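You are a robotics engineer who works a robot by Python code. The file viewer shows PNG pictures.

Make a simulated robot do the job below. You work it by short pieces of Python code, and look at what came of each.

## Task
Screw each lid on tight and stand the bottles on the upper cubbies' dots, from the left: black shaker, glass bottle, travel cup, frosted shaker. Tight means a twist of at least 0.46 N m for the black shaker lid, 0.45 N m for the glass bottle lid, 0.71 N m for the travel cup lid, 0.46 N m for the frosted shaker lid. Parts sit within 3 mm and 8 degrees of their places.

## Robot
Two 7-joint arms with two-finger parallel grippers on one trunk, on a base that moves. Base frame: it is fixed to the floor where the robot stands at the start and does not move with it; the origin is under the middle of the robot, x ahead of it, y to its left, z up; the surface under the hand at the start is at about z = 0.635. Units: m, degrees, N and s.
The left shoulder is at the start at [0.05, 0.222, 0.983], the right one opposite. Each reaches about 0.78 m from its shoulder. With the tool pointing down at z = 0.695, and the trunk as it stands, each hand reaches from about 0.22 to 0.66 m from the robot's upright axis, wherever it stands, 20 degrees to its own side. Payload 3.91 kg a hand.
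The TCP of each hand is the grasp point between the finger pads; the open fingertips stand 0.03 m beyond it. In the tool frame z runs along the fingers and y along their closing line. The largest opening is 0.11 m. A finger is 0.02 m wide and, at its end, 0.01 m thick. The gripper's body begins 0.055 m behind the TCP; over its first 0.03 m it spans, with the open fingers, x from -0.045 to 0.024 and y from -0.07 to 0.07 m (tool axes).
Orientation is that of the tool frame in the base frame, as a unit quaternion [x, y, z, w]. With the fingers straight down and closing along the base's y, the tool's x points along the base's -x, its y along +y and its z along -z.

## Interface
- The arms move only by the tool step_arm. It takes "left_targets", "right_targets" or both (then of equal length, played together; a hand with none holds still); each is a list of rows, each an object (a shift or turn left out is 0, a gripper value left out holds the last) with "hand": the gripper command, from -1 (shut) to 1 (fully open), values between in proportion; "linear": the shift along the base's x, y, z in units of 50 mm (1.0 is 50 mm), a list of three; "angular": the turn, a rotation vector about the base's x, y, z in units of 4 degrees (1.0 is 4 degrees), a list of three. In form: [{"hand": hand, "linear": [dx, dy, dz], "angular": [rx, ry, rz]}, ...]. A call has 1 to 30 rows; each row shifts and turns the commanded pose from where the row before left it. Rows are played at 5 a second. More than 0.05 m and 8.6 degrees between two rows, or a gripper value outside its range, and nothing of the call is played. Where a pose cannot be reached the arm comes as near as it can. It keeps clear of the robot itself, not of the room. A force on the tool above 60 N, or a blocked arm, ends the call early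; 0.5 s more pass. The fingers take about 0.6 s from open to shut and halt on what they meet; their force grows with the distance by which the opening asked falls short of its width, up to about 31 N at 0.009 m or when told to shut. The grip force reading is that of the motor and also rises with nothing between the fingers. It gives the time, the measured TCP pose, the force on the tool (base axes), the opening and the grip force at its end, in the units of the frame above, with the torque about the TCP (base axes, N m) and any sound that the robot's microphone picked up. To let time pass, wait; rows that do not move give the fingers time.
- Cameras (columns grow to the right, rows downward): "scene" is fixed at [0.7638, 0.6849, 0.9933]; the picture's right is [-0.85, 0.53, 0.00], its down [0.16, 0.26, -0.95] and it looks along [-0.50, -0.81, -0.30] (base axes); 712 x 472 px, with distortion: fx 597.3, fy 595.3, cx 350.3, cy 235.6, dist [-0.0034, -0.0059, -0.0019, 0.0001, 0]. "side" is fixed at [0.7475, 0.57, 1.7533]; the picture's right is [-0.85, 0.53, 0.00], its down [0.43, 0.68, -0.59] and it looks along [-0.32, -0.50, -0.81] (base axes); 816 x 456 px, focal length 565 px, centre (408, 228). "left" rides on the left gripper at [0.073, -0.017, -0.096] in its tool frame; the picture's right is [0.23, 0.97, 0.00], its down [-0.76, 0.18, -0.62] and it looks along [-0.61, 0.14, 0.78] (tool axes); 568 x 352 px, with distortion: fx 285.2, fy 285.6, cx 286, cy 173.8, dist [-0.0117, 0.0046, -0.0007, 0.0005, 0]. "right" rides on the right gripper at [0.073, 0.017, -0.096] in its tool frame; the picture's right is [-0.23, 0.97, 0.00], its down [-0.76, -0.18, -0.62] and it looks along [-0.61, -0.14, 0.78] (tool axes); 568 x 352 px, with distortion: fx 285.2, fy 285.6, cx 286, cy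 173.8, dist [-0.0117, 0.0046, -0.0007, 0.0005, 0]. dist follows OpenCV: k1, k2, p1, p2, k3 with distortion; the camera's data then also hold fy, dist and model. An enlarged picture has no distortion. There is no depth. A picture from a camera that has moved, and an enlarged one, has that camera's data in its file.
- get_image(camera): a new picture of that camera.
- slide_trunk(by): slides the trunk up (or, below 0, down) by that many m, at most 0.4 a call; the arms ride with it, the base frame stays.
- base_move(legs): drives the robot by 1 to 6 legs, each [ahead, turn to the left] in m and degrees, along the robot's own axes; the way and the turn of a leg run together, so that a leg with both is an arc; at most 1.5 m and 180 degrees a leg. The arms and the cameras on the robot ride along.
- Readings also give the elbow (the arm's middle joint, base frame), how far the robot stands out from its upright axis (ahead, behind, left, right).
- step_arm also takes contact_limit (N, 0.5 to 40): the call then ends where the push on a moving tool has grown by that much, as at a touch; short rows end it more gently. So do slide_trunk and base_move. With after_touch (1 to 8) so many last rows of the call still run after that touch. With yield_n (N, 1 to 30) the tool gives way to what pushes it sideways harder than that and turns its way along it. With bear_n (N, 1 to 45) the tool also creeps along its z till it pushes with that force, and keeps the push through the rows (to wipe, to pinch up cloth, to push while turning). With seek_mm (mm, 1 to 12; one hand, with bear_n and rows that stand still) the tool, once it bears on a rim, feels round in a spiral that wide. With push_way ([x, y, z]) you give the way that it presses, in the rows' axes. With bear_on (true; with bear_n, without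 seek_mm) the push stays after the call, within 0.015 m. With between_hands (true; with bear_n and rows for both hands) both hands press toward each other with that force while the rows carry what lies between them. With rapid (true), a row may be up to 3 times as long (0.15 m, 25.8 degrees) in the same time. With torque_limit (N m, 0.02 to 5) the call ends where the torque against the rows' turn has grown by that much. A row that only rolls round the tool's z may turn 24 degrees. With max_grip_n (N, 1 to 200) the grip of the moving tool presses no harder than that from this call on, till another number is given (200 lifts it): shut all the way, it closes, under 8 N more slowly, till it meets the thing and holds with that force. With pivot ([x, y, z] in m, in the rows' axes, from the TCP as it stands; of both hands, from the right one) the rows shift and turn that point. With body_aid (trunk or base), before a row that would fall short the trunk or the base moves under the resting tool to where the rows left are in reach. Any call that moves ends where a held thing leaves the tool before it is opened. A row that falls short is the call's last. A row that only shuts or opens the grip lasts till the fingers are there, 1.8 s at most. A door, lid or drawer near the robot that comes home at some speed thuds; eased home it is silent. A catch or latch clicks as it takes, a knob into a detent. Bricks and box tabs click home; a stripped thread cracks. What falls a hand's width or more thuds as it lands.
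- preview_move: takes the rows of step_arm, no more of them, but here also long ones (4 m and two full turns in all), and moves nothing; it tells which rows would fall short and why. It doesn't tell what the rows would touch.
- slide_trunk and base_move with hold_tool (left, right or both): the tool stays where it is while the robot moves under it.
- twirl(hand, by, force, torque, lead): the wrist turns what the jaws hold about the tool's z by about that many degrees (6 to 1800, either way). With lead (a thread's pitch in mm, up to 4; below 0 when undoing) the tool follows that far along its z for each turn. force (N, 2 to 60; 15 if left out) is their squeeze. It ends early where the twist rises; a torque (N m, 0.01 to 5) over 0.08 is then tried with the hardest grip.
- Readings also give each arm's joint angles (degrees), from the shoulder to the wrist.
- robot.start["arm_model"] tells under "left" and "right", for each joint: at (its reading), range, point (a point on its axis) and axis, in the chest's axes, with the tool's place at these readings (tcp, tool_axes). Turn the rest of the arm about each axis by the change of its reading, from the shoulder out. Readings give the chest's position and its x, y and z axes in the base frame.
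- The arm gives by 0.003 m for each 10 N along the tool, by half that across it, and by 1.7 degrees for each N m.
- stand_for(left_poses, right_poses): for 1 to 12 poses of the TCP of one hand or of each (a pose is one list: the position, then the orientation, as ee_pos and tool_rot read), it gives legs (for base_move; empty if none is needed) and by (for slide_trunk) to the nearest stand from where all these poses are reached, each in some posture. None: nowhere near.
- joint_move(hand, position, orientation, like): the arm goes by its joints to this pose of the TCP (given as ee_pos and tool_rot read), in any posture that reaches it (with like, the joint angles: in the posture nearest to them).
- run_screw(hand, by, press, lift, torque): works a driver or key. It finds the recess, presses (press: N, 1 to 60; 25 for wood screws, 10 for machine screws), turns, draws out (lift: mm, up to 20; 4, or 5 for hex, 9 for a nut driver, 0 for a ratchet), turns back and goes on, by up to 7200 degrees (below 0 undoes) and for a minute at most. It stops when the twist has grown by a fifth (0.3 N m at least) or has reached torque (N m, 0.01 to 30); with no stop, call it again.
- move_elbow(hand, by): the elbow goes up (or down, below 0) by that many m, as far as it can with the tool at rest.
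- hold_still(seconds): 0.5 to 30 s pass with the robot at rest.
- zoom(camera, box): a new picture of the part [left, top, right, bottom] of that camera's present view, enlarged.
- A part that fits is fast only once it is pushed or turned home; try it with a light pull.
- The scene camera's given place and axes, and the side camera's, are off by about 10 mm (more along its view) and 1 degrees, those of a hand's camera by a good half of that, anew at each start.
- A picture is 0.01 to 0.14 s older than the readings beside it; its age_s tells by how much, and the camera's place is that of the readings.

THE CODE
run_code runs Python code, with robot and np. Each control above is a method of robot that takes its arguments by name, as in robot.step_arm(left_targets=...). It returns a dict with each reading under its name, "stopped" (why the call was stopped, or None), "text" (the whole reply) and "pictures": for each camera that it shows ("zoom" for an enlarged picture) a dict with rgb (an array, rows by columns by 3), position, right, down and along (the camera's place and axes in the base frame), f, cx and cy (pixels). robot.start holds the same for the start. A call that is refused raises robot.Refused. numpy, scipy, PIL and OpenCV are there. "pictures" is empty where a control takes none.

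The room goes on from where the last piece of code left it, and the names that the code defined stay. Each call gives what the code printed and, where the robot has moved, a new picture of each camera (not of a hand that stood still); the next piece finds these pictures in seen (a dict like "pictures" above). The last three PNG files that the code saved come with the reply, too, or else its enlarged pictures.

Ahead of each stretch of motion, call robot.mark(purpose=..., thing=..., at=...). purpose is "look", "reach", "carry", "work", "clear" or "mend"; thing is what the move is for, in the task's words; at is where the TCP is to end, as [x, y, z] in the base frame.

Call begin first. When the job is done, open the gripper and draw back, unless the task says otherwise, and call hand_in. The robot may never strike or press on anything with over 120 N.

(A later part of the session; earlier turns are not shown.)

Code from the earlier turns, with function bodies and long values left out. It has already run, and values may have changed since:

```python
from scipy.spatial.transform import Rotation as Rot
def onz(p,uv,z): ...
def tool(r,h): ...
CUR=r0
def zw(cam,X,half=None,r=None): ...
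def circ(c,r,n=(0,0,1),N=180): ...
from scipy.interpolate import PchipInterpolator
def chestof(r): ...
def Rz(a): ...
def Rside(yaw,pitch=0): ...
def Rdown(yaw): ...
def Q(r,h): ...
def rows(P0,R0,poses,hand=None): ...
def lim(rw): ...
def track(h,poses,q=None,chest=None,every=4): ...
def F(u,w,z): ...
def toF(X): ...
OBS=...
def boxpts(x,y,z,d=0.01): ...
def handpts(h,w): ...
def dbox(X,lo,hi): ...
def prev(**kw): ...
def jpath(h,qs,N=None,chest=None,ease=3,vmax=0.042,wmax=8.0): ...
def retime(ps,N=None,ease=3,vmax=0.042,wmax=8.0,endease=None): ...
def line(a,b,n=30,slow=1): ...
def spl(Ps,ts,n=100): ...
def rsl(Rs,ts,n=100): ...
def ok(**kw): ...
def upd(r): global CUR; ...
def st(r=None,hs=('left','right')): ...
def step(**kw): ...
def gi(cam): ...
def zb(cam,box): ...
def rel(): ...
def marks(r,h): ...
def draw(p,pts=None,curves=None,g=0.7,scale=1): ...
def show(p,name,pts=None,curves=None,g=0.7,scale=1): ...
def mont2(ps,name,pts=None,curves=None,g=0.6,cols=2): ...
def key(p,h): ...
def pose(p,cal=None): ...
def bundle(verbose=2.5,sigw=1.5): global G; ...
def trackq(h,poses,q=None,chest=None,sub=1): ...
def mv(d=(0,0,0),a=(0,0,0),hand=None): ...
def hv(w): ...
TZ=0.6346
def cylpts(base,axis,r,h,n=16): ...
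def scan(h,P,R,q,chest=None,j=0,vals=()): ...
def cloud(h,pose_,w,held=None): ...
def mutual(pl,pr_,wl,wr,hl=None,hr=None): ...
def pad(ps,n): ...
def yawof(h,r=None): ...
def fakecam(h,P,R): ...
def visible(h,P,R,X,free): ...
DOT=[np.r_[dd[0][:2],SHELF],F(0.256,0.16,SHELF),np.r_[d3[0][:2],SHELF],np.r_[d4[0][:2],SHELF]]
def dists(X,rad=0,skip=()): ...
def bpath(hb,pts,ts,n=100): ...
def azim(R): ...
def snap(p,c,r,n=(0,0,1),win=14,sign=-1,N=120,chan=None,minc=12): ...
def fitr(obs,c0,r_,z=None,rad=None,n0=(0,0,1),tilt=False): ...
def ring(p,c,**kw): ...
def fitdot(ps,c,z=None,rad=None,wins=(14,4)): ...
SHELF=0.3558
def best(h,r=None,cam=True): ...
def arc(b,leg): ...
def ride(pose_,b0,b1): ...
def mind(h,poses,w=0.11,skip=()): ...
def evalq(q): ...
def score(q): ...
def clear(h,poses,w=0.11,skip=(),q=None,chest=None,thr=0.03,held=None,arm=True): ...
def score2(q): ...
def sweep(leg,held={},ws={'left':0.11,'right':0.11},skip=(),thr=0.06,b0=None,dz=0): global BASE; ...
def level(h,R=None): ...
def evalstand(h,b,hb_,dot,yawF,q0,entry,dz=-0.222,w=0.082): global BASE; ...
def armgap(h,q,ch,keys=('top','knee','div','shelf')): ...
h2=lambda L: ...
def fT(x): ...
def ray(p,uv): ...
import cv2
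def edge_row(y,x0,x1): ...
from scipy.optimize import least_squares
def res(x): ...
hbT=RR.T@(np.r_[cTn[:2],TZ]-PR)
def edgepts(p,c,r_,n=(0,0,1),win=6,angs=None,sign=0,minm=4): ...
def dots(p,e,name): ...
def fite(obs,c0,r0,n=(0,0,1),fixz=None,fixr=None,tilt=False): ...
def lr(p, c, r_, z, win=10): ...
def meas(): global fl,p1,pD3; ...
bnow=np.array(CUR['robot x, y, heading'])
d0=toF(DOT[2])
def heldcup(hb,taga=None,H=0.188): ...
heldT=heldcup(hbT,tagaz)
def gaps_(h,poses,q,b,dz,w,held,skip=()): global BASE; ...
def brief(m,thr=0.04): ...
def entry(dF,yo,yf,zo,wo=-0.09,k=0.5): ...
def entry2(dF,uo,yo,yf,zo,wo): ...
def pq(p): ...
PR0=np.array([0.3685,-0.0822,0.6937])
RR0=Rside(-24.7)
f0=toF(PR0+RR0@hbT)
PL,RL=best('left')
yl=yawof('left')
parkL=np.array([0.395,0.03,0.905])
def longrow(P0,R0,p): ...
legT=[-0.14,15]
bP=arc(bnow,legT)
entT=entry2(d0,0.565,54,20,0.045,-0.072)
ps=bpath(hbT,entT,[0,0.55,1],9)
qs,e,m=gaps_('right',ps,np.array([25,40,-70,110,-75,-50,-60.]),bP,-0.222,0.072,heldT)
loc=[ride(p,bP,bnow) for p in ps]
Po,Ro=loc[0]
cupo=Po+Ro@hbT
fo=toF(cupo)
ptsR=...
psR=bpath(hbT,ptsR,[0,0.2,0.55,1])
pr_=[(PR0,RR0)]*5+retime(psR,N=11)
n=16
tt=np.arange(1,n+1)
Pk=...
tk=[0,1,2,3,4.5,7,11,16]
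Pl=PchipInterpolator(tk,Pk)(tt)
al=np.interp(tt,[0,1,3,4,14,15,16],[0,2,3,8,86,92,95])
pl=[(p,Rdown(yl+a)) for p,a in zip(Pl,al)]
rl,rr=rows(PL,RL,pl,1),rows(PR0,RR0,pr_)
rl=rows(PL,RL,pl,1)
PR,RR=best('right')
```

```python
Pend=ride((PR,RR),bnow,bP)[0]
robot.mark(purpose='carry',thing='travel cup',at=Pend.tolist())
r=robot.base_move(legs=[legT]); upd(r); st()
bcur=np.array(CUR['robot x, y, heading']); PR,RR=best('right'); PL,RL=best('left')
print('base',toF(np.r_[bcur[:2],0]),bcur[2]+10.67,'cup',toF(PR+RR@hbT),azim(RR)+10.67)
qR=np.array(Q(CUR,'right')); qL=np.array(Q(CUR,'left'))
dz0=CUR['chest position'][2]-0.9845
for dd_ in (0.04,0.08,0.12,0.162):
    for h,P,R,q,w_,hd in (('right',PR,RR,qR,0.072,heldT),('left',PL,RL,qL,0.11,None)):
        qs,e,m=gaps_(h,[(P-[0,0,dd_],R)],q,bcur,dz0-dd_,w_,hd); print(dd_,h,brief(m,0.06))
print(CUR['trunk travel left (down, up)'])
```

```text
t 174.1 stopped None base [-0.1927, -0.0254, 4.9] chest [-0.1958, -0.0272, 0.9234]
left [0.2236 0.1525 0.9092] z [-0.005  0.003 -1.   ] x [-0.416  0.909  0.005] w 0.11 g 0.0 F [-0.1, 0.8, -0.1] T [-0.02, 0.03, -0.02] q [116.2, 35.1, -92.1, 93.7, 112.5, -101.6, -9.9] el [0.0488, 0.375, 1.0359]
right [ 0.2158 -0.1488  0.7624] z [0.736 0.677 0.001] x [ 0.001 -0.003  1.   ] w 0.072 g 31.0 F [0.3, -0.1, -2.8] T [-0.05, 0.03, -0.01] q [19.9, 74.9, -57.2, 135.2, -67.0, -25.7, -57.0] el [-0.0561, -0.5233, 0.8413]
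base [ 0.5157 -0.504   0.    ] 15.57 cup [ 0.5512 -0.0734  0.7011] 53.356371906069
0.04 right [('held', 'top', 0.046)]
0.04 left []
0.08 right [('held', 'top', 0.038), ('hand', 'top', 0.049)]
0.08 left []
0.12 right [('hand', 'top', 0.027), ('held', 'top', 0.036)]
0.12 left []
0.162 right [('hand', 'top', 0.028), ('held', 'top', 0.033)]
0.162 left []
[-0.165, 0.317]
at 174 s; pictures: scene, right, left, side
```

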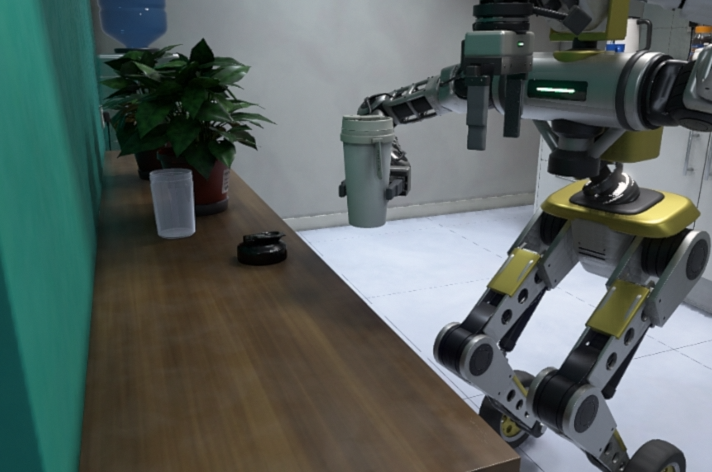

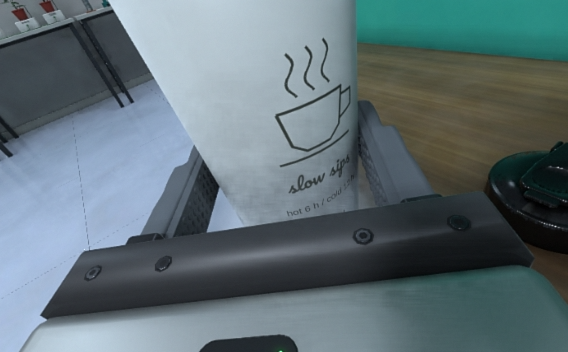

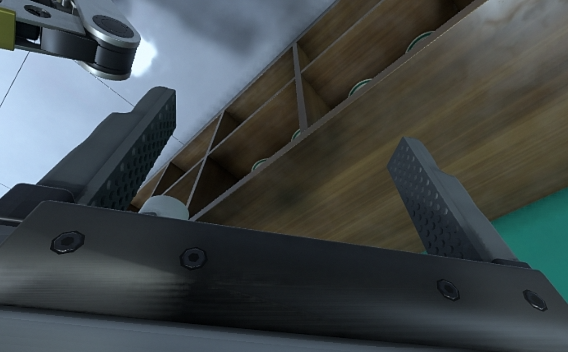

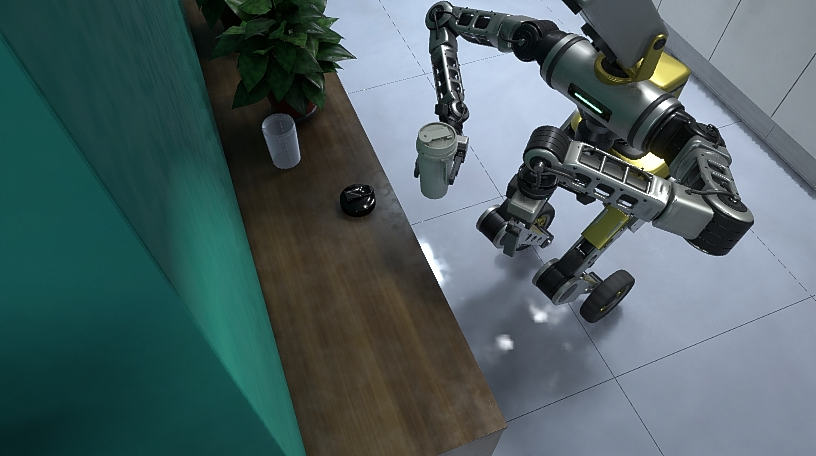

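```python
cup=PR+RR@hbT
pS=zw('scene',cup+np.array([0,0,0.093]),(96,64)); pD=zw('side',cup+np.array([0,0,0.11]),(80,45))
def rT(z): return 0.0361+0.0611*(z-0.0594)
for z in (0.008,0.02,0.035,0.09,0.11,0.13):
    a,b,s_=lr(pS,cup,rT(z),cup[2]+z,win=12); print(z,round(a*1000,2),round(b*1000,2),round(rT(z)*1000,2))
print(s_)
cv=[circ(cup,0.0315),circ(cup+RR[:,0]*0.147,0.0457),circ(cup+RR[:,0]*0.180,0.0416)]
show(pS,'a.png',curves=cv,scale=2); show(pD,'b.png',curves=cv,scale=2)
# right camera: cup's edges in the tool frame
pR=gi('right'); g=cv2.GaussianBlur(pR['rgb'].astype(np.float32),(0,0),0.8); o=np.array(pR['position'])
Ls=[];Rs=[]
for y in range(5,210,10):
    xl=110+(243-110)*y/225; xr=356+3*y/210
    Ls.append((edge_row(y,int(xl-6),int(xl+6)),y));Rs.append((edge_row(y,int(xr-6),int(xr+6)),y))
def res(x):
    out=[]
    for uv in Ls+Rs:
        d=RR.T@ray(pR,uv); oo=RR.T@(o-PR); c=np.array([x[0],x[1]])
        t=((c-oo[1:])@d[1:])/(d[1:]@d[1:]); X=oo+t*d; c=c+x[2:4]*X[0]
        out.append(np.linalg.norm(X[1:]-c)-rT(X[0]-hbT[0]))
    return np.array(out)
s=least_squares(res,[0,0.0128,0,0],loss='soft_l1',f_scale=0.0002); print('in hand y,z,tilts',s.x,np.round(np.median(abs(res(s.x)))*1000,2))
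```

```text
0.008 0.25 32.51 32.96
0.02 0.5 33.49 33.69
0.035 0.43 34.28 34.61
0.09 0.4 38.17 37.97
0.11 0.3 39.29 39.19
0.13 0.27 40.54 40.41
[-0.8365  0.548   0.    ]
in hand y,z,tilts [ 0.0003  0.0131  0.0011 -0.0052] 0.04
at 174 s; pictures: a.png, b.png
```

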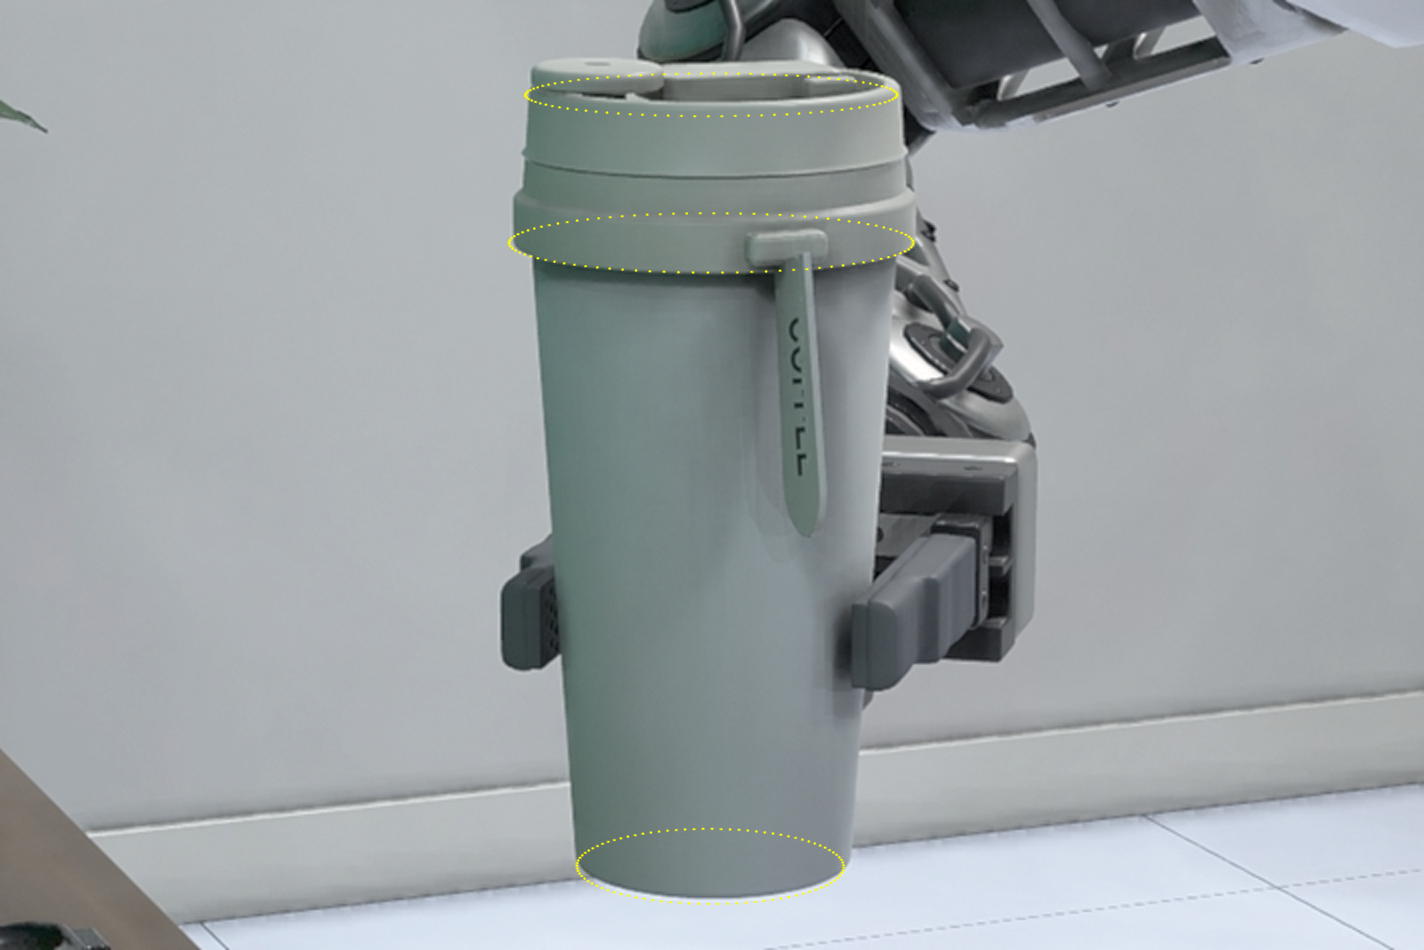

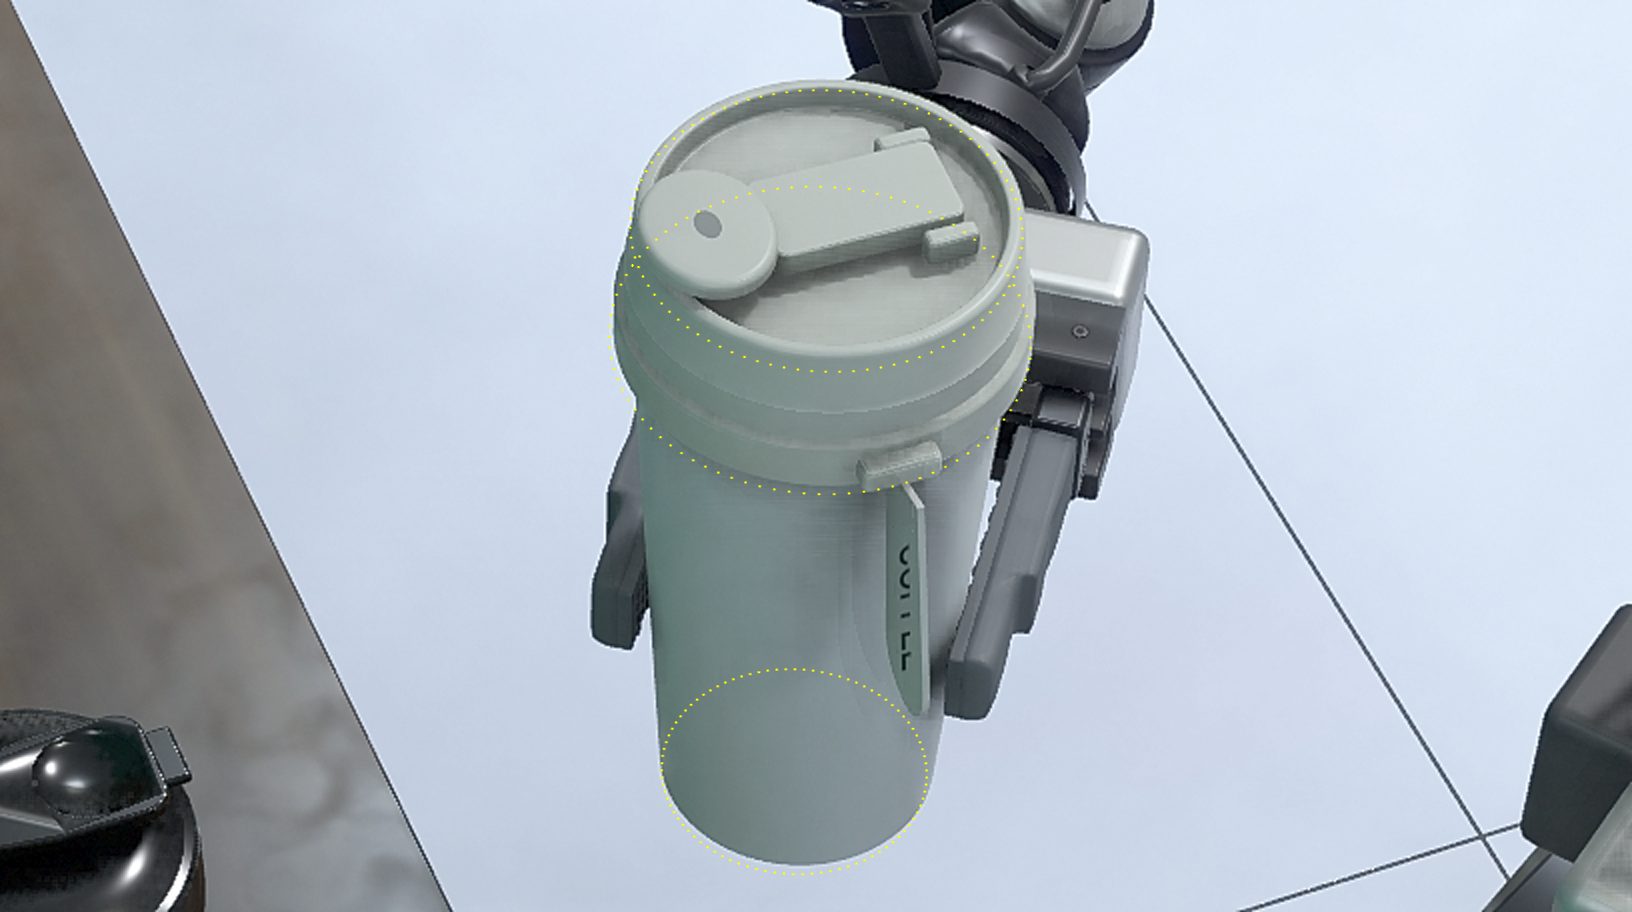

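```python
hbT=np.array([-0.0598,0.0002,0.0131])
robot.mark(purpose='carry',thing='travel cup',at=(PR-[0,0,0.162]).tolist())
r=robot.slide_trunk(by=-0.162); upd(r); st()
bcur=np.array(CUR['robot x, y, heading']); PR,RR=best('right'); qR=np.array(Q(CUR,'right')); dz0=CUR['chest position'][2]-0.9845
f0=toF(PR+RR@hbT); print(f0,azim(RR))
ptsR=[(f0[0],f0[1],f0[2],azim(RR)),(f0[0]+0.008,f0[1],0.46,43.3),(0.56,-0.066,0.412,43),(0.545,-0.035,0.398,39),(0.497,0.055,0.390,26),(0.452,0.13,0.378,13.5),(d0[0],d0[1],SHELF+0.008,9.3)]
psR=bpath(hbT,ptsR,[0,0.2,0.34,0.44,0.66,0.87,1])
pr_=retime(psR,N=17,endease=4)
qs,e,m=gaps_('right',pr_,qR,bcur,dz0,0.072,heldT); print(np.round(qs[[0,4,8,12,16]]),e,brief(m,0.05))
rr=rows(PR,RR,pr_); print(lim(rr),ok(right_targets=rr))
```

```text
t 176.7 stopped None base [-0.1946, -0.0302, 5.3] chest [-0.1946, -0.0271, 0.7636]
left [0.2232 0.1545 0.7478] z [-0.005  0.003 -1.   ] x [-0.416  0.909  0.005] w 0.11 g 0.1 F [0.4, -0.2, 0.0] T [-0.03, -0.03, -0.03] q [116.0, 35.2, -92.2, 93.9, 112.4, -101.4, -9.9] el [0.0446, 0.3765, 0.8769]
right [ 0.2137 -0.1492  0.5993] z [0.736 0.677 0.002] x [-0.    -0.003  1.   ] w 0.072 g 31.0 F [-0.4, 0.4, -2.6] T [0.01, 0.01, 0.01] q [19.8, 74.6, -57.4, 134.9, -67.8, -25.8, -56.6] el [-0.0567, -0.5234, 0.6771]
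[ 0.5511 -0.0738  0.539 ] 42.73307560902021
[[  19.   74.  -58.  134.  -69.  -26.  -57.]
 [  15.   66.  -65.  117. -100.  -31.  -34.]
 [  20.   47.  -62.  100.  -88.  -29.  -46.]
 [  29.   25.  -58.   77.  -73.  -33.  -64.]
 [  37.   11.  -59.   53.  -79.  -37.  -56.]] 5.19694590384945e-08 [('held', 'div', 0.02), ('hand', 'shelf', 0.021), ('fore', 'shelf', 0.025), ('held', 'top', 0.026), ('hand', 'div', 0.031), ('hand', 'top', 0.032), ('up', 'knee', 0.04), ('fore', 'knee', 0.041)]
(17, np.float64(0.0278), np.float64(4.04)) every row is in reach
at 177 s; pictures: scene, right, left, side
```

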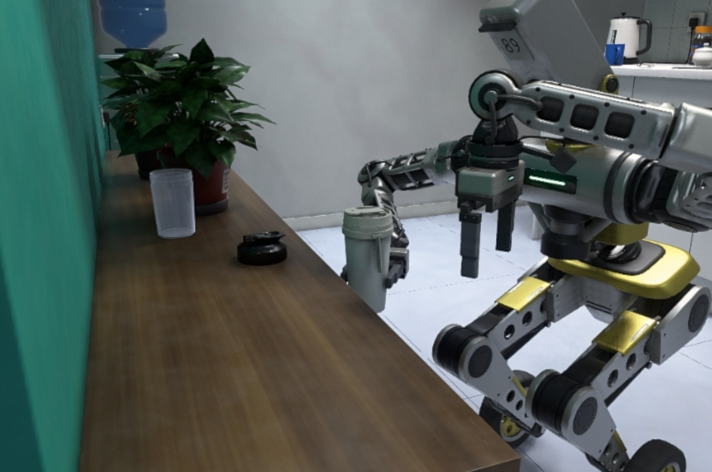

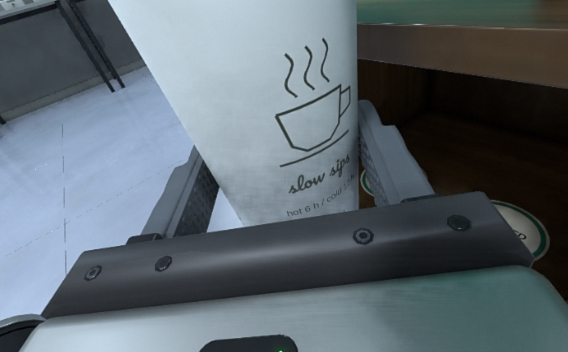

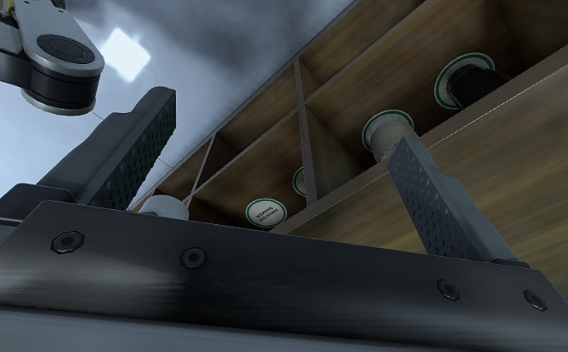

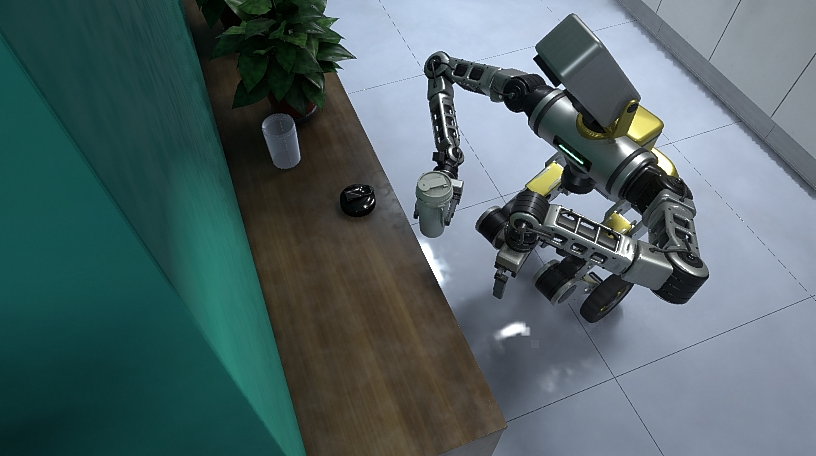

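```python
robot.mark(purpose='carry',thing='travel cup',at=(pr_[-1][0]-[0,0,0.008]).tolist())
r=step(right_targets=rr)
PR,RR=best('right'); cup=PR+RR@hbT; print('cup',cup,'err',DOT[2]-cup,'tilt',RR[:,0])
pR=gi('right'); cv=[circ(DOT[2],0.05),circ(DOT[3],0.05)]
show(pR,'a.png',curves=cv,scale=2,g=0.6)
pz=zw('left',DOT[2],(60,38)); show(pz,'b.png',curves=cv+[circ(cup,0.0315)],scale=2,g=0.6)
```

```text
t 180.6 stopped None base [-0.1946, -0.0302, 5.3] chest [-0.1943, -0.0267, 0.7614]
left [0.223  0.1539 0.7472] z [-0.005  0.003 -1.   ] x [-0.416  0.909  0.005] w 0.11 g 0.0 F [-0.1, -0.6, 0.9] T [0.01, -0.02, -0.02] q [116.3, 35.0, -92.1, 93.6, 112.6, -101.7, -10.0] el [0.0503, 0.373, 0.8746]
right [ 0.4584 -0.0713  0.423 ] z [ 0.987  0.164 -0.007] x [ 0.007 -0.002  1.   ] w 0.072 g 30.9 F [-0.8, 0.3, -3.0] T [0.01, 0.04, 0.01] q [35.1, 10.5, -54.4, 54.3, -80.9, -34.3, -58.7] el [0.0564, -0.2651, 0.5245]
  * right joints allow a turn about the tool's z of [140.0, -120.0]
cup [ 0.4713 -0.0686  0.3637] err [ 0.0022 -0.0004 -0.0079] tilt [ 0.0065 -0.0016  1.    ]
at 181 s; pictures: scene, right, side, a.png, b.png
```

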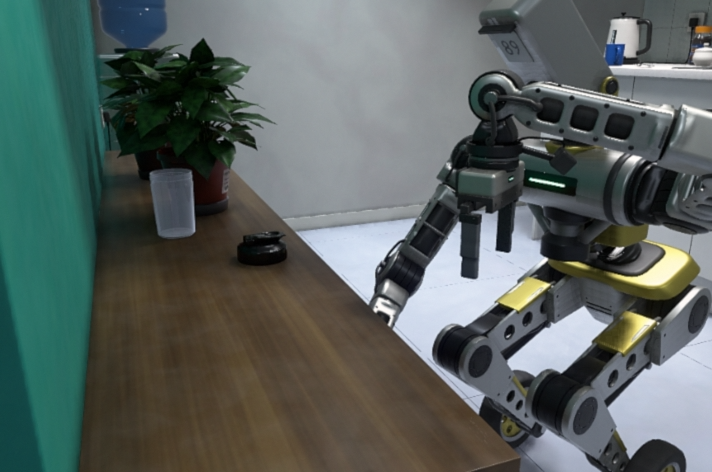

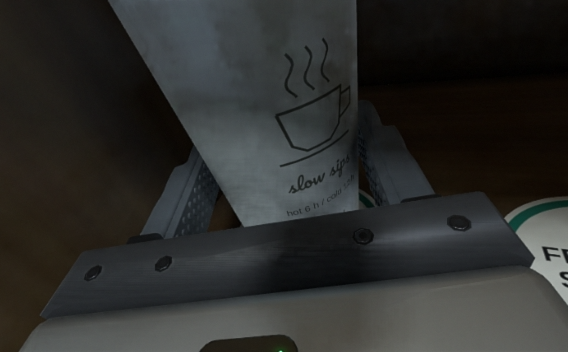

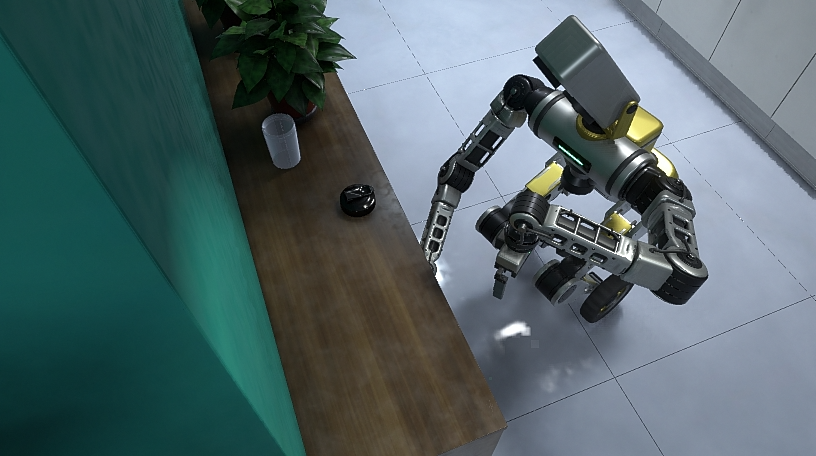

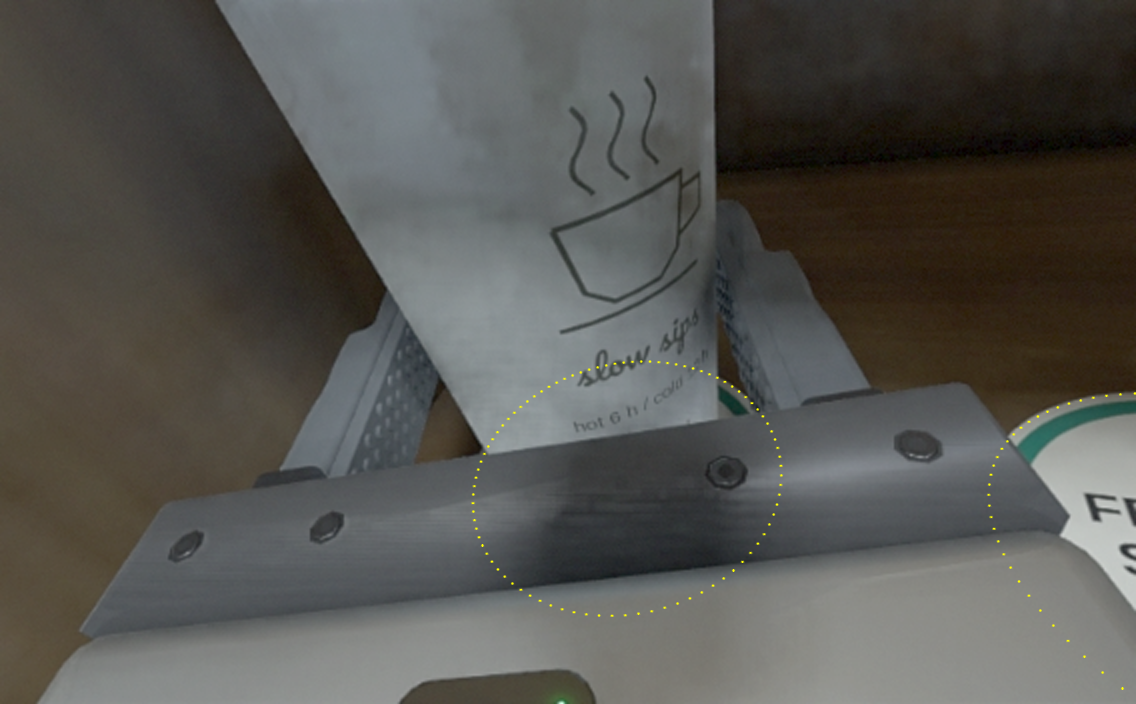

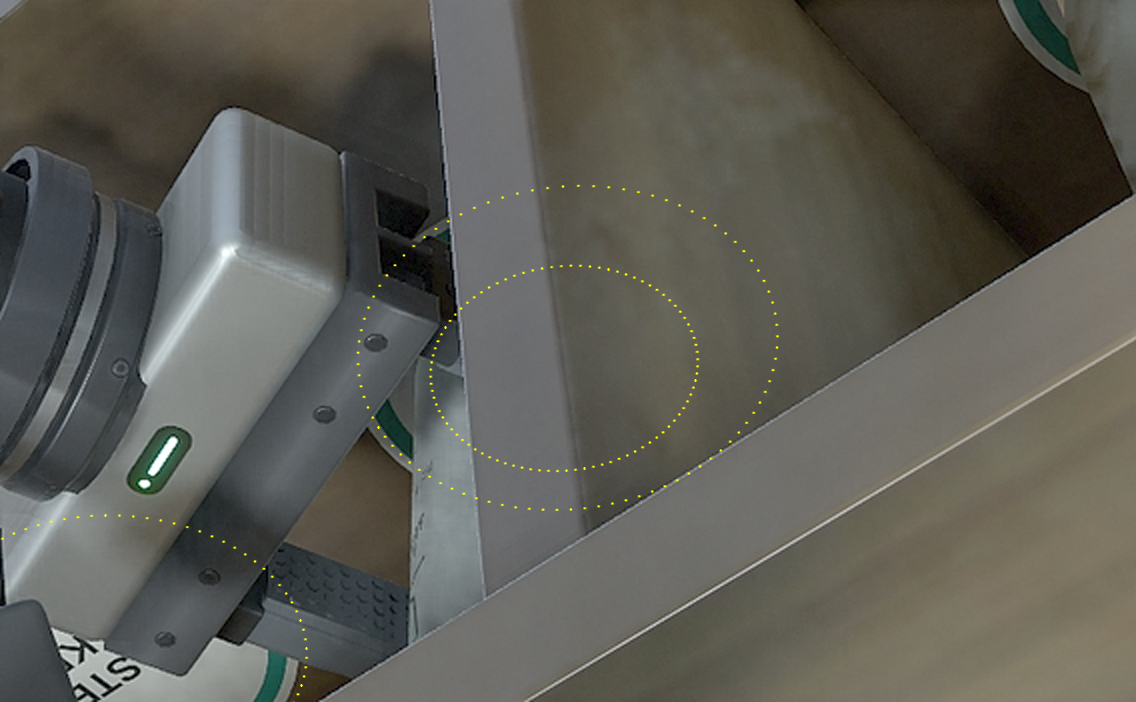

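```python
z1=zb('right',[335,180,405,223]); z2=zb('right',[488,185,568,235])
show(z1,'a.png',curves=[circ(DOT[2],0.05,N=720)],g=0.5,scale=2); show(z2,'b.png',curves=[circ(DOT[3],0.05,N=720)],g=0.5,scale=2)
for p,c,ang in ((z1,DOT[2],[(-50,-25)]),(z2,DOT[3],[(-15,50)])):
    e=edgepts(p,c,0.05,win=12,sign=-1,angs=ang,minm=3)
    X=np.array([onz(p,u,SHELF) for u in e]); 
    print([(round(np.degrees(np.arctan2(x[1]-c[1],x[0]-c[0]))),round((np.linalg.norm(x[:2]-c[:2])-0.05)*1000,1)) for x in X])
```

```text
[(-50, np.float64(0.0)), (-48, np.float64(0.2)), (-46, np.float64(0.2)), (-44, np.float64(0.1)), (-42, np.float64(0.1)), (-40, np.float64(0.5))]
[(0, np.float64(0.1)), (2, np.float64(0.1)), (4, np.float64(0.2)), (6, np.float64(0.1)), (8, np.float64(0.1)), (10, np.float64(0.1)), (12, np.float64(0.2)), (14, np.float64(0.2)), (16, np.float64(0.1)), (18, np.float64(0.2)), (20, np.float64(0.3)), (22, np.float64(0.2)), (24, np.float64(0.2)), (26, np.float64(0.2)), (28, np.float64(0.3)), (30, np.float64(0.3)), (32, np.float64(0.3)), (34, np.float64(0.3)), (36, np.float64(0.3)), (38, np.float64(0.3)), (40, np.float64(0.3)), (42, np.float64(0.4)), (44, np.float64(0.4)), (46, np.float64(0.4))]
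at 181 s; pictures: a.png, b.png
```

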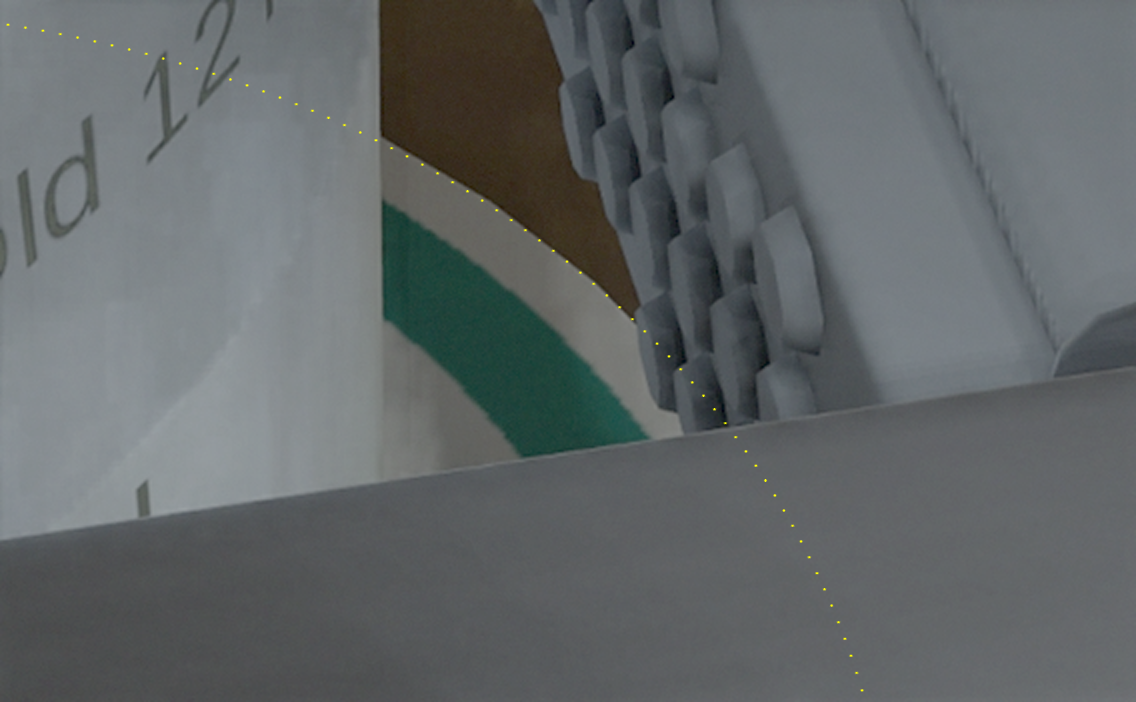

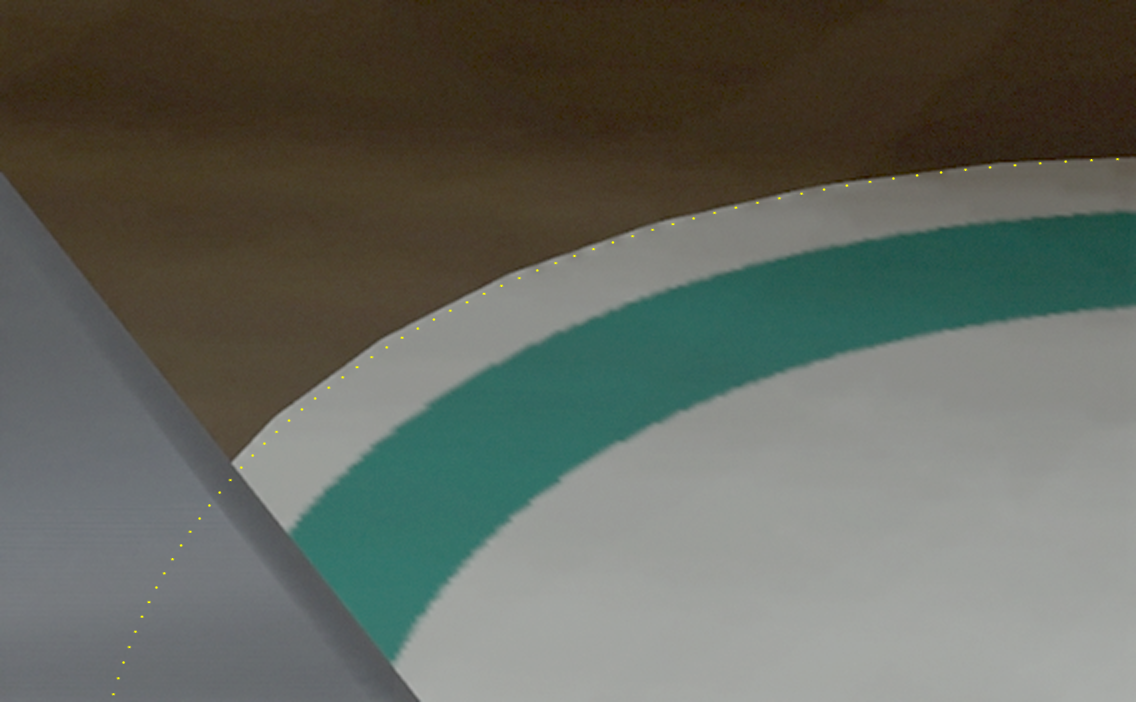

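```python
r=step(right_targets=[mv((0.0019,-0.0001,-0.004),(0,-0.35,0)),mv((0,0,-0.003)),mv((0,0,-0.002)),mv((0,0,-0.002)),mv((0,0,-0.002))],contact_limit=3)
PR,RR=best('right'); cup=PR+RR@hbT; print('cup',cup,'err',DOT[2]-cup,'tilt',RR[:,0])
Pq,Rq=tool(CUR,'right'); print('raw err',DOT[2]-(Pq+Rq@hbT))
z1=zb('right',[335,180,405,223]); z2=zb('right',[488,185,568,235])
for p,c,ang in ((z1,DOT[2],[(-52,-35)]),(z2,DOT[3],[(-15,50)])):
    e=edgepts(p,c,0.05,win=14,sign=-1,angs=ang,minm=3)
    X=np.array([onz(p,u,SHELF) for u in e]); 
    print([(round(np.degrees(np.arctan2(x[1]-c[1],x[0]-c[0]))),float(round((np.linalg.norm(x[:2]-c[:2])-0.05)*1000,1))) for x in X[::2]])
```

```text
t 182.0 stopped stopped in row 5 (right hand): the force on the tool changed by as much as was asked; the commanded pose now lies on the row's line, as far along as the tool got base [-0.1946, -0.0302, 5.3] chest [-0.1943, -0.0267, 0.7613]
left [0.2229 0.154  0.7471] z [-0.005  0.003 -1.   ] x [-0.416  0.909  0.005] w 0.11 g 0.0 F [-0.1, -0.1, -0.1] T [0.02, -0.01, 0.03] q [116.3, 35.0, -92.1, 93.6, 112.6, -101.7, -10.0] el [0.0503, 0.373, 0.8746]
right [ 0.463  -0.0698  0.4158] z [0.986 0.165 0.009] x [-0.008 -0.002  1.   ] w 0.072 g 30.5 F [1.2, -0.6, -1.0] T [0.05, -0.05, -0.02] q [36.6, 9.2, -56.5, 49.3, -85.3, -35.6, -52.0] el [0.0635, -0.2579, 0.5294]
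  * right joints allow a turn about the tool's z of [170.0, -120.0]
  * stopped in row 5 (right hand) the force on the tool changed by as much as was asked; the commanded pose now lies on the row's line, as far along as the tool got
cup [ 0.4766 -0.0682  0.3564] err [-0.0031 -0.0008 -0.0006] tilt [-0.0092 -0.0028  1.    ]
raw err [-0.003  -0.0013 -0.0003]
[(-52, -0.2), (-48, -0.1), (-44, 0.1), (-40, 0.2)]
[(7, 1.1), (11, 1.2), (15, 1.2)]
at 182 s; pictures: scene, right, side, 480_zoom.png, 481_zoom.png
```

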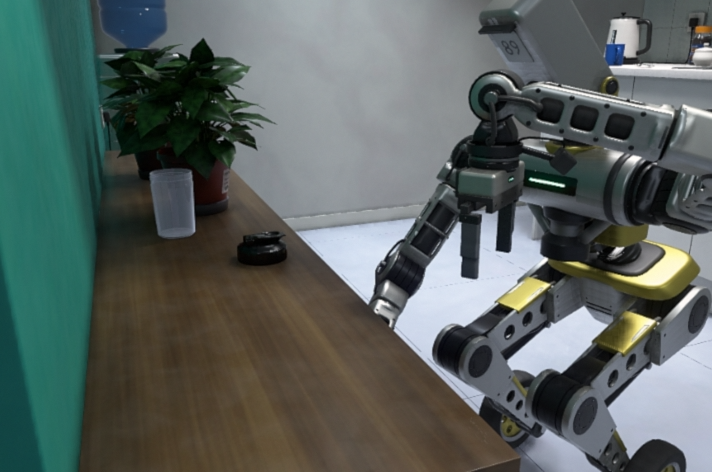

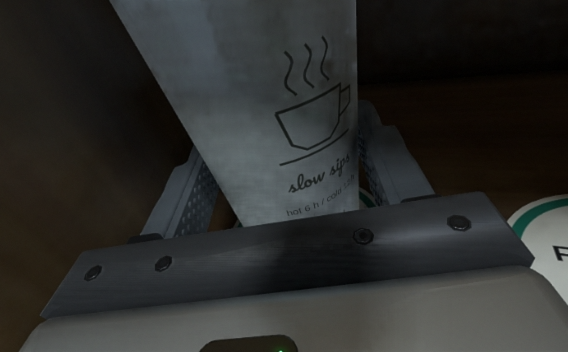

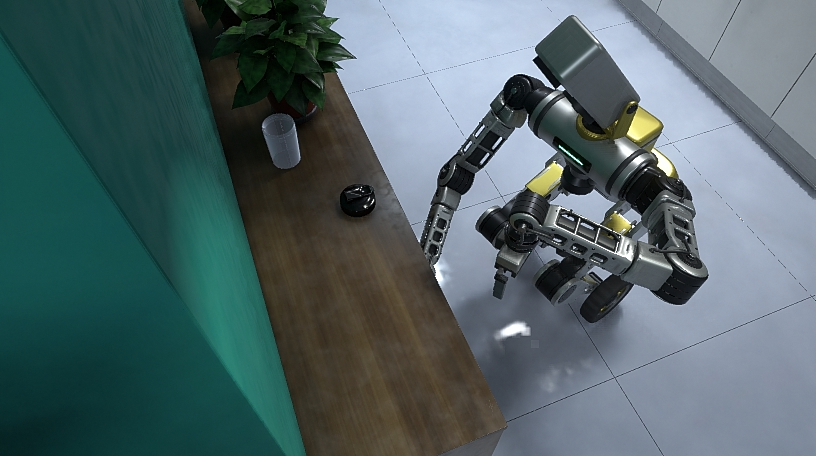

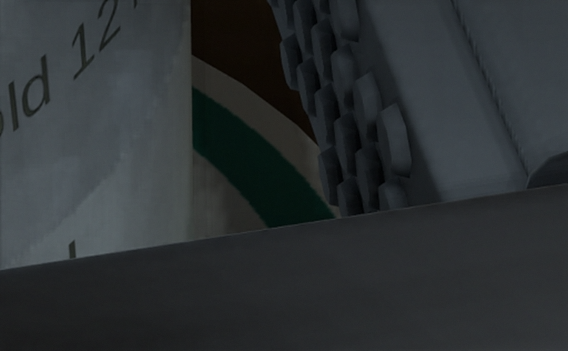

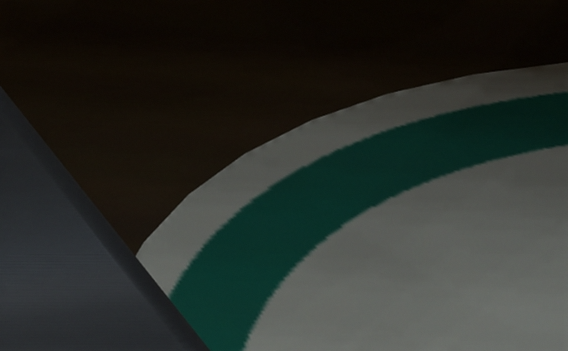

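```python
def cupinhand(pR,PR,RR,rfun,hb,xl=(110,243),xr=(356,359),win=7):
    global g
    g=cv2.GaussianBlur(pR['rgb'].astype(np.float32),(0,0),0.8); o=np.array(pR['position']); E=[]
    for y in range(5,210,6):
        a=xl[0]+(xl[1]-xl[0])*y/225; b=xr[0]+(xr[1]-xr[0])*y/210
        E.append((edge_row(y,int(a-win),int(a+win)),y)); E.append((edge_row(y,int(b-win),int(b+win)),y))
    def res(x):
        out=[]
        for uv in E:
            d=RR.T@ray(pR,uv); oo=RR.T@(o-PR); c=np.array([x[0],x[1]])
            t=((c-oo[1:])@d[1:])/(d[1:]@d[1:]); X=oo+t*d; c=c+x[2:4]*X[0]
            out.append(np.linalg.norm(X[1:]-c)-rfun(X[0]-hb[0]))
        return np.array(out)
    s=least_squares(res,[0,hb[2],0,0],loss='soft_l1',f_scale=0.0002); print('in hand y,z,tilts',s.x,np.round(np.median(abs(res(s.x)))*1000,2))
    return np.array([hb[0],s.x[0]+s.x[2]*hb[0],s.x[1]+s.x[3]*hb[0]])
def dotoff(pcs,pr=False):
    A=[];B=[]
    for p,c,ang in pcs:
        e=edgepts(p,c,0.05,win=16,sign=-1,angs=ang,minm=1.5)
        for u in e:
            x=onz(p,u,SHELF); v=x[:2]-c[:2]; A.append(v/np.linalg.norm(v)); B.append(np.linalg.norm(v)-0.05)
    A=np.array(A);B=np.array(B)
    s=least_squares(lambda x:A@x-B,[0,0],loss='soft_l1',f_scale=0.0001); print('dot seen at offset mm',np.round(s.x*1000,2),len(B),np.round(np.median(abs(A@s.x-B))*1000,2)); return s.x
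pR=gi('right'); Pc,Rc=pR['tools']['right']
print(Pc,PR)
hbn=cupinhand(pR,Pc,Rc,rT,hbT)
off=dotoff([(z1,DOT[2],[(-54,-36)]),(z2,DOT[3],[(-10,46)])])
print('err by camera',DOT[2][:2]+off-(Pc+Rc@hbn)[:2], hbn)
```

```text
[ 0.463  -0.0698  0.4158] [ 0.4631 -0.0703  0.416 ]
in hand y,z,tilts [ 0.0002  0.012  -0.0006  0.0105] 0.03
dot seen at offset mm [0.96 0.99] 18 0.04
err by camera [-0.0003 -0.    ] [-0.0598  0.0002  0.0114]
at 182 s; pictures: none, as the robot has not moved
```

```python
PR,RR=best('right'); zdir=np.r_[RR[:2,2],0]; zdir/=np.linalg.norm(zdir)
Rl=Rside(azim(RR))
OBS['travel']=[DOT[2][:2],0.0375,SHELF,SHELF+0.09]; OBS['travelT']=[DOT[2][:2],0.046,SHELF+0.09,SHELF+0.188]
Ps=[PR,PR-0.04*zdir+[0,0,0.002],PR-0.08*zdir+[0,0,0.014],PR-0.125*zdir+[0,0,0.045]]
ps=retime(list(zip(spl(Ps,[0,0.3,0.62,1]),rsl([RR,Rl],[0,1]))),N=7,ease=2,endease=2)
qs,e,m=gaps_('right',ps,np.array(Q(CUR,'right')),bcur,dz0,0.096,None); print(np.round(qs[-1]),e,brief(m,0.05))
rr=[{'hand':hv(0.096)}]+rows(PR,RR,ps); t_=ok(right_targets=rr); print(t_)
if t_.startswith('every'):
    robot.mark(purpose='clear',thing='travel cup',at=ps[-1][0].tolist())
    r=step(right_targets=rr)
    pR=gi('right'); cv=[circ(DOT[2],0.05),circ(DOT[3],0.05),circ(DOT[2],0.0315)]
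    show(pR,'a.png',curves=cv,scale=2,g=0.6)
```

```text
[ 17.  25. -52.  94. -66. -45. -84.] 4.1208551458633686e-08 [('fore', 'knee', -0.005), ('hand', 'travel', 0.01), ('hand', 'shelf', 0.013), ('hand', 'travelT', 0.02), ('fore', 'shelf', 0.02), ('hand', 'div', 0.022), ('up', 'knee', 0.031)]
every row is in reach
t 184.2 stopped None base [-0.1946, -0.0302, 5.3] chest [-0.1944, -0.0267, 0.7614]
left [0.2228 0.154  0.7472] z [-0.005  0.003 -1.   ] x [-0.416  0.909  0.005] w 0.11 g 0.0 F [0.4, 0.0, 0.0] T [0.0, 0.02, -0.01] q [116.2, 35.0, -92.1, 93.6, 112.6, -101.7, -10.0] el [0.0503, 0.373, 0.8746]
right [ 0.3396 -0.0917  0.4606] z [ 0.987  0.163 -0.006] x [0.006 0.    1.   ] w 0.0958 g 0.0 F [-0.4, 0.6, 0.5] T [0.03, 0.01, 0.03] q [15.6, 24.5, -50.6, 94.9, -65.6, -43.3, -85.2] el [-0.0295, -0.3435, 0.4986]
  * right joints allow a turn about the tool's z of [40.0, -130.0]
at 184 s; pictures: scene, right, side, a.png
```

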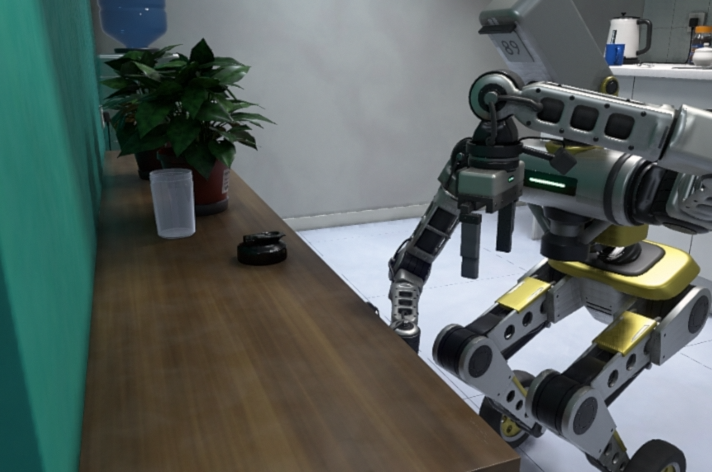

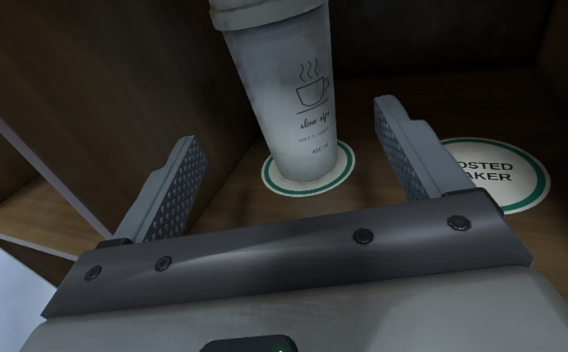

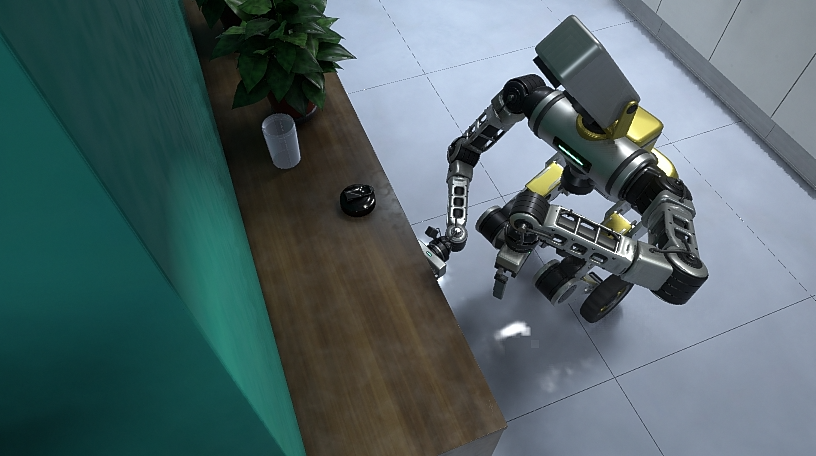

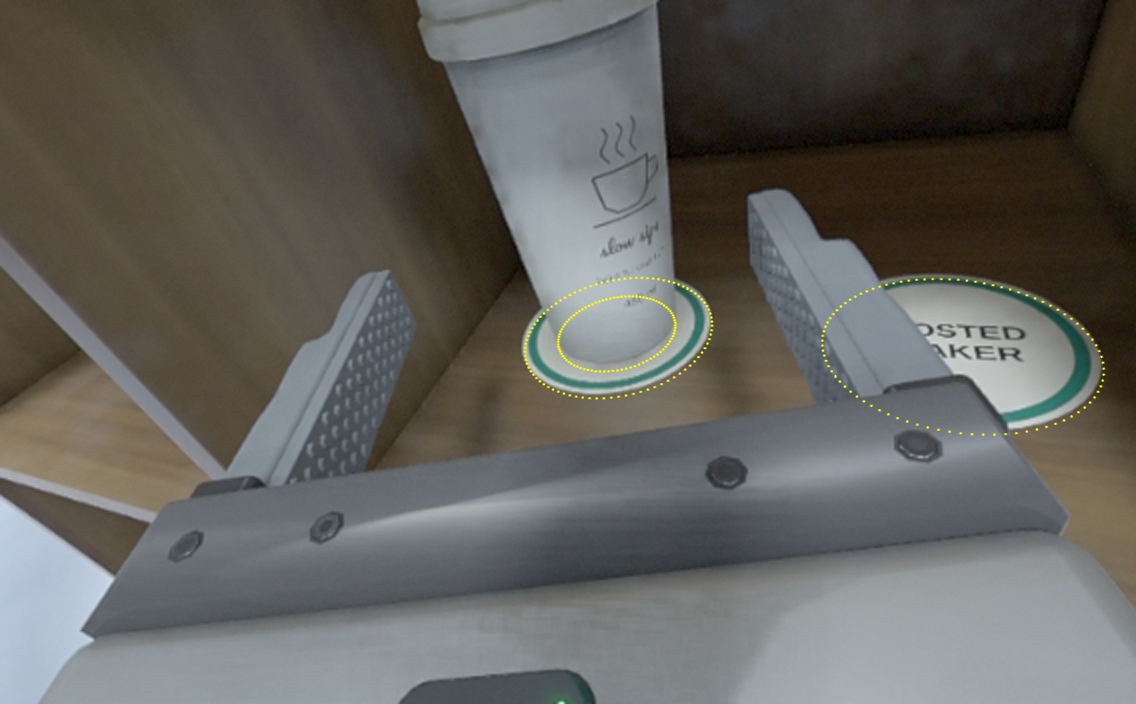

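```python
pz=zb('right',[245,115,375,205])
e=edgepts(pz,DOT[2],0.05,win=14,sign=-1,angs=[(55,315)],minm=4)
fd=fite([(pz,e)],DOT[2],0.05,fixz=SHELF)
fd2=fite([(pz,e)],DOT[2],0.05,fixr=0.05)
for c in (fd[0],fd2[0]):
    print([ (float(round(a*1000,2)),float(round(b*1000,2))) for a,b,s_ in (lr(pz,c,rT(z),c[2]+z,win=14) for z in (0.008,0.02,0.035,0.05))])
dots(pz,e,'b.png')
show(pz,'a.png',curves=[circ(fd2[0],0.05),circ(fd2[0]+[0,0,0.001],0.0305)],scale=2,g=0.7)
```

```text
fit [ 0.477  -0.0679  0.3558] 0.0507 [0. 0. 1.] med res mm 0.04
fit [ 0.4737 -0.0687  0.3584] 0.05 [0. 0. 1.] med res mm 0.04
[(0.93, 33.58), (0.08, 36.32), (0.98, 35.33), (-1.28, 34.1)]
[(0.85, 33.11), (-0.32, 35.22), (0.93, 34.93), (-1.07, 33.9)]
at 184 s; pictures: b.png, a.png
```

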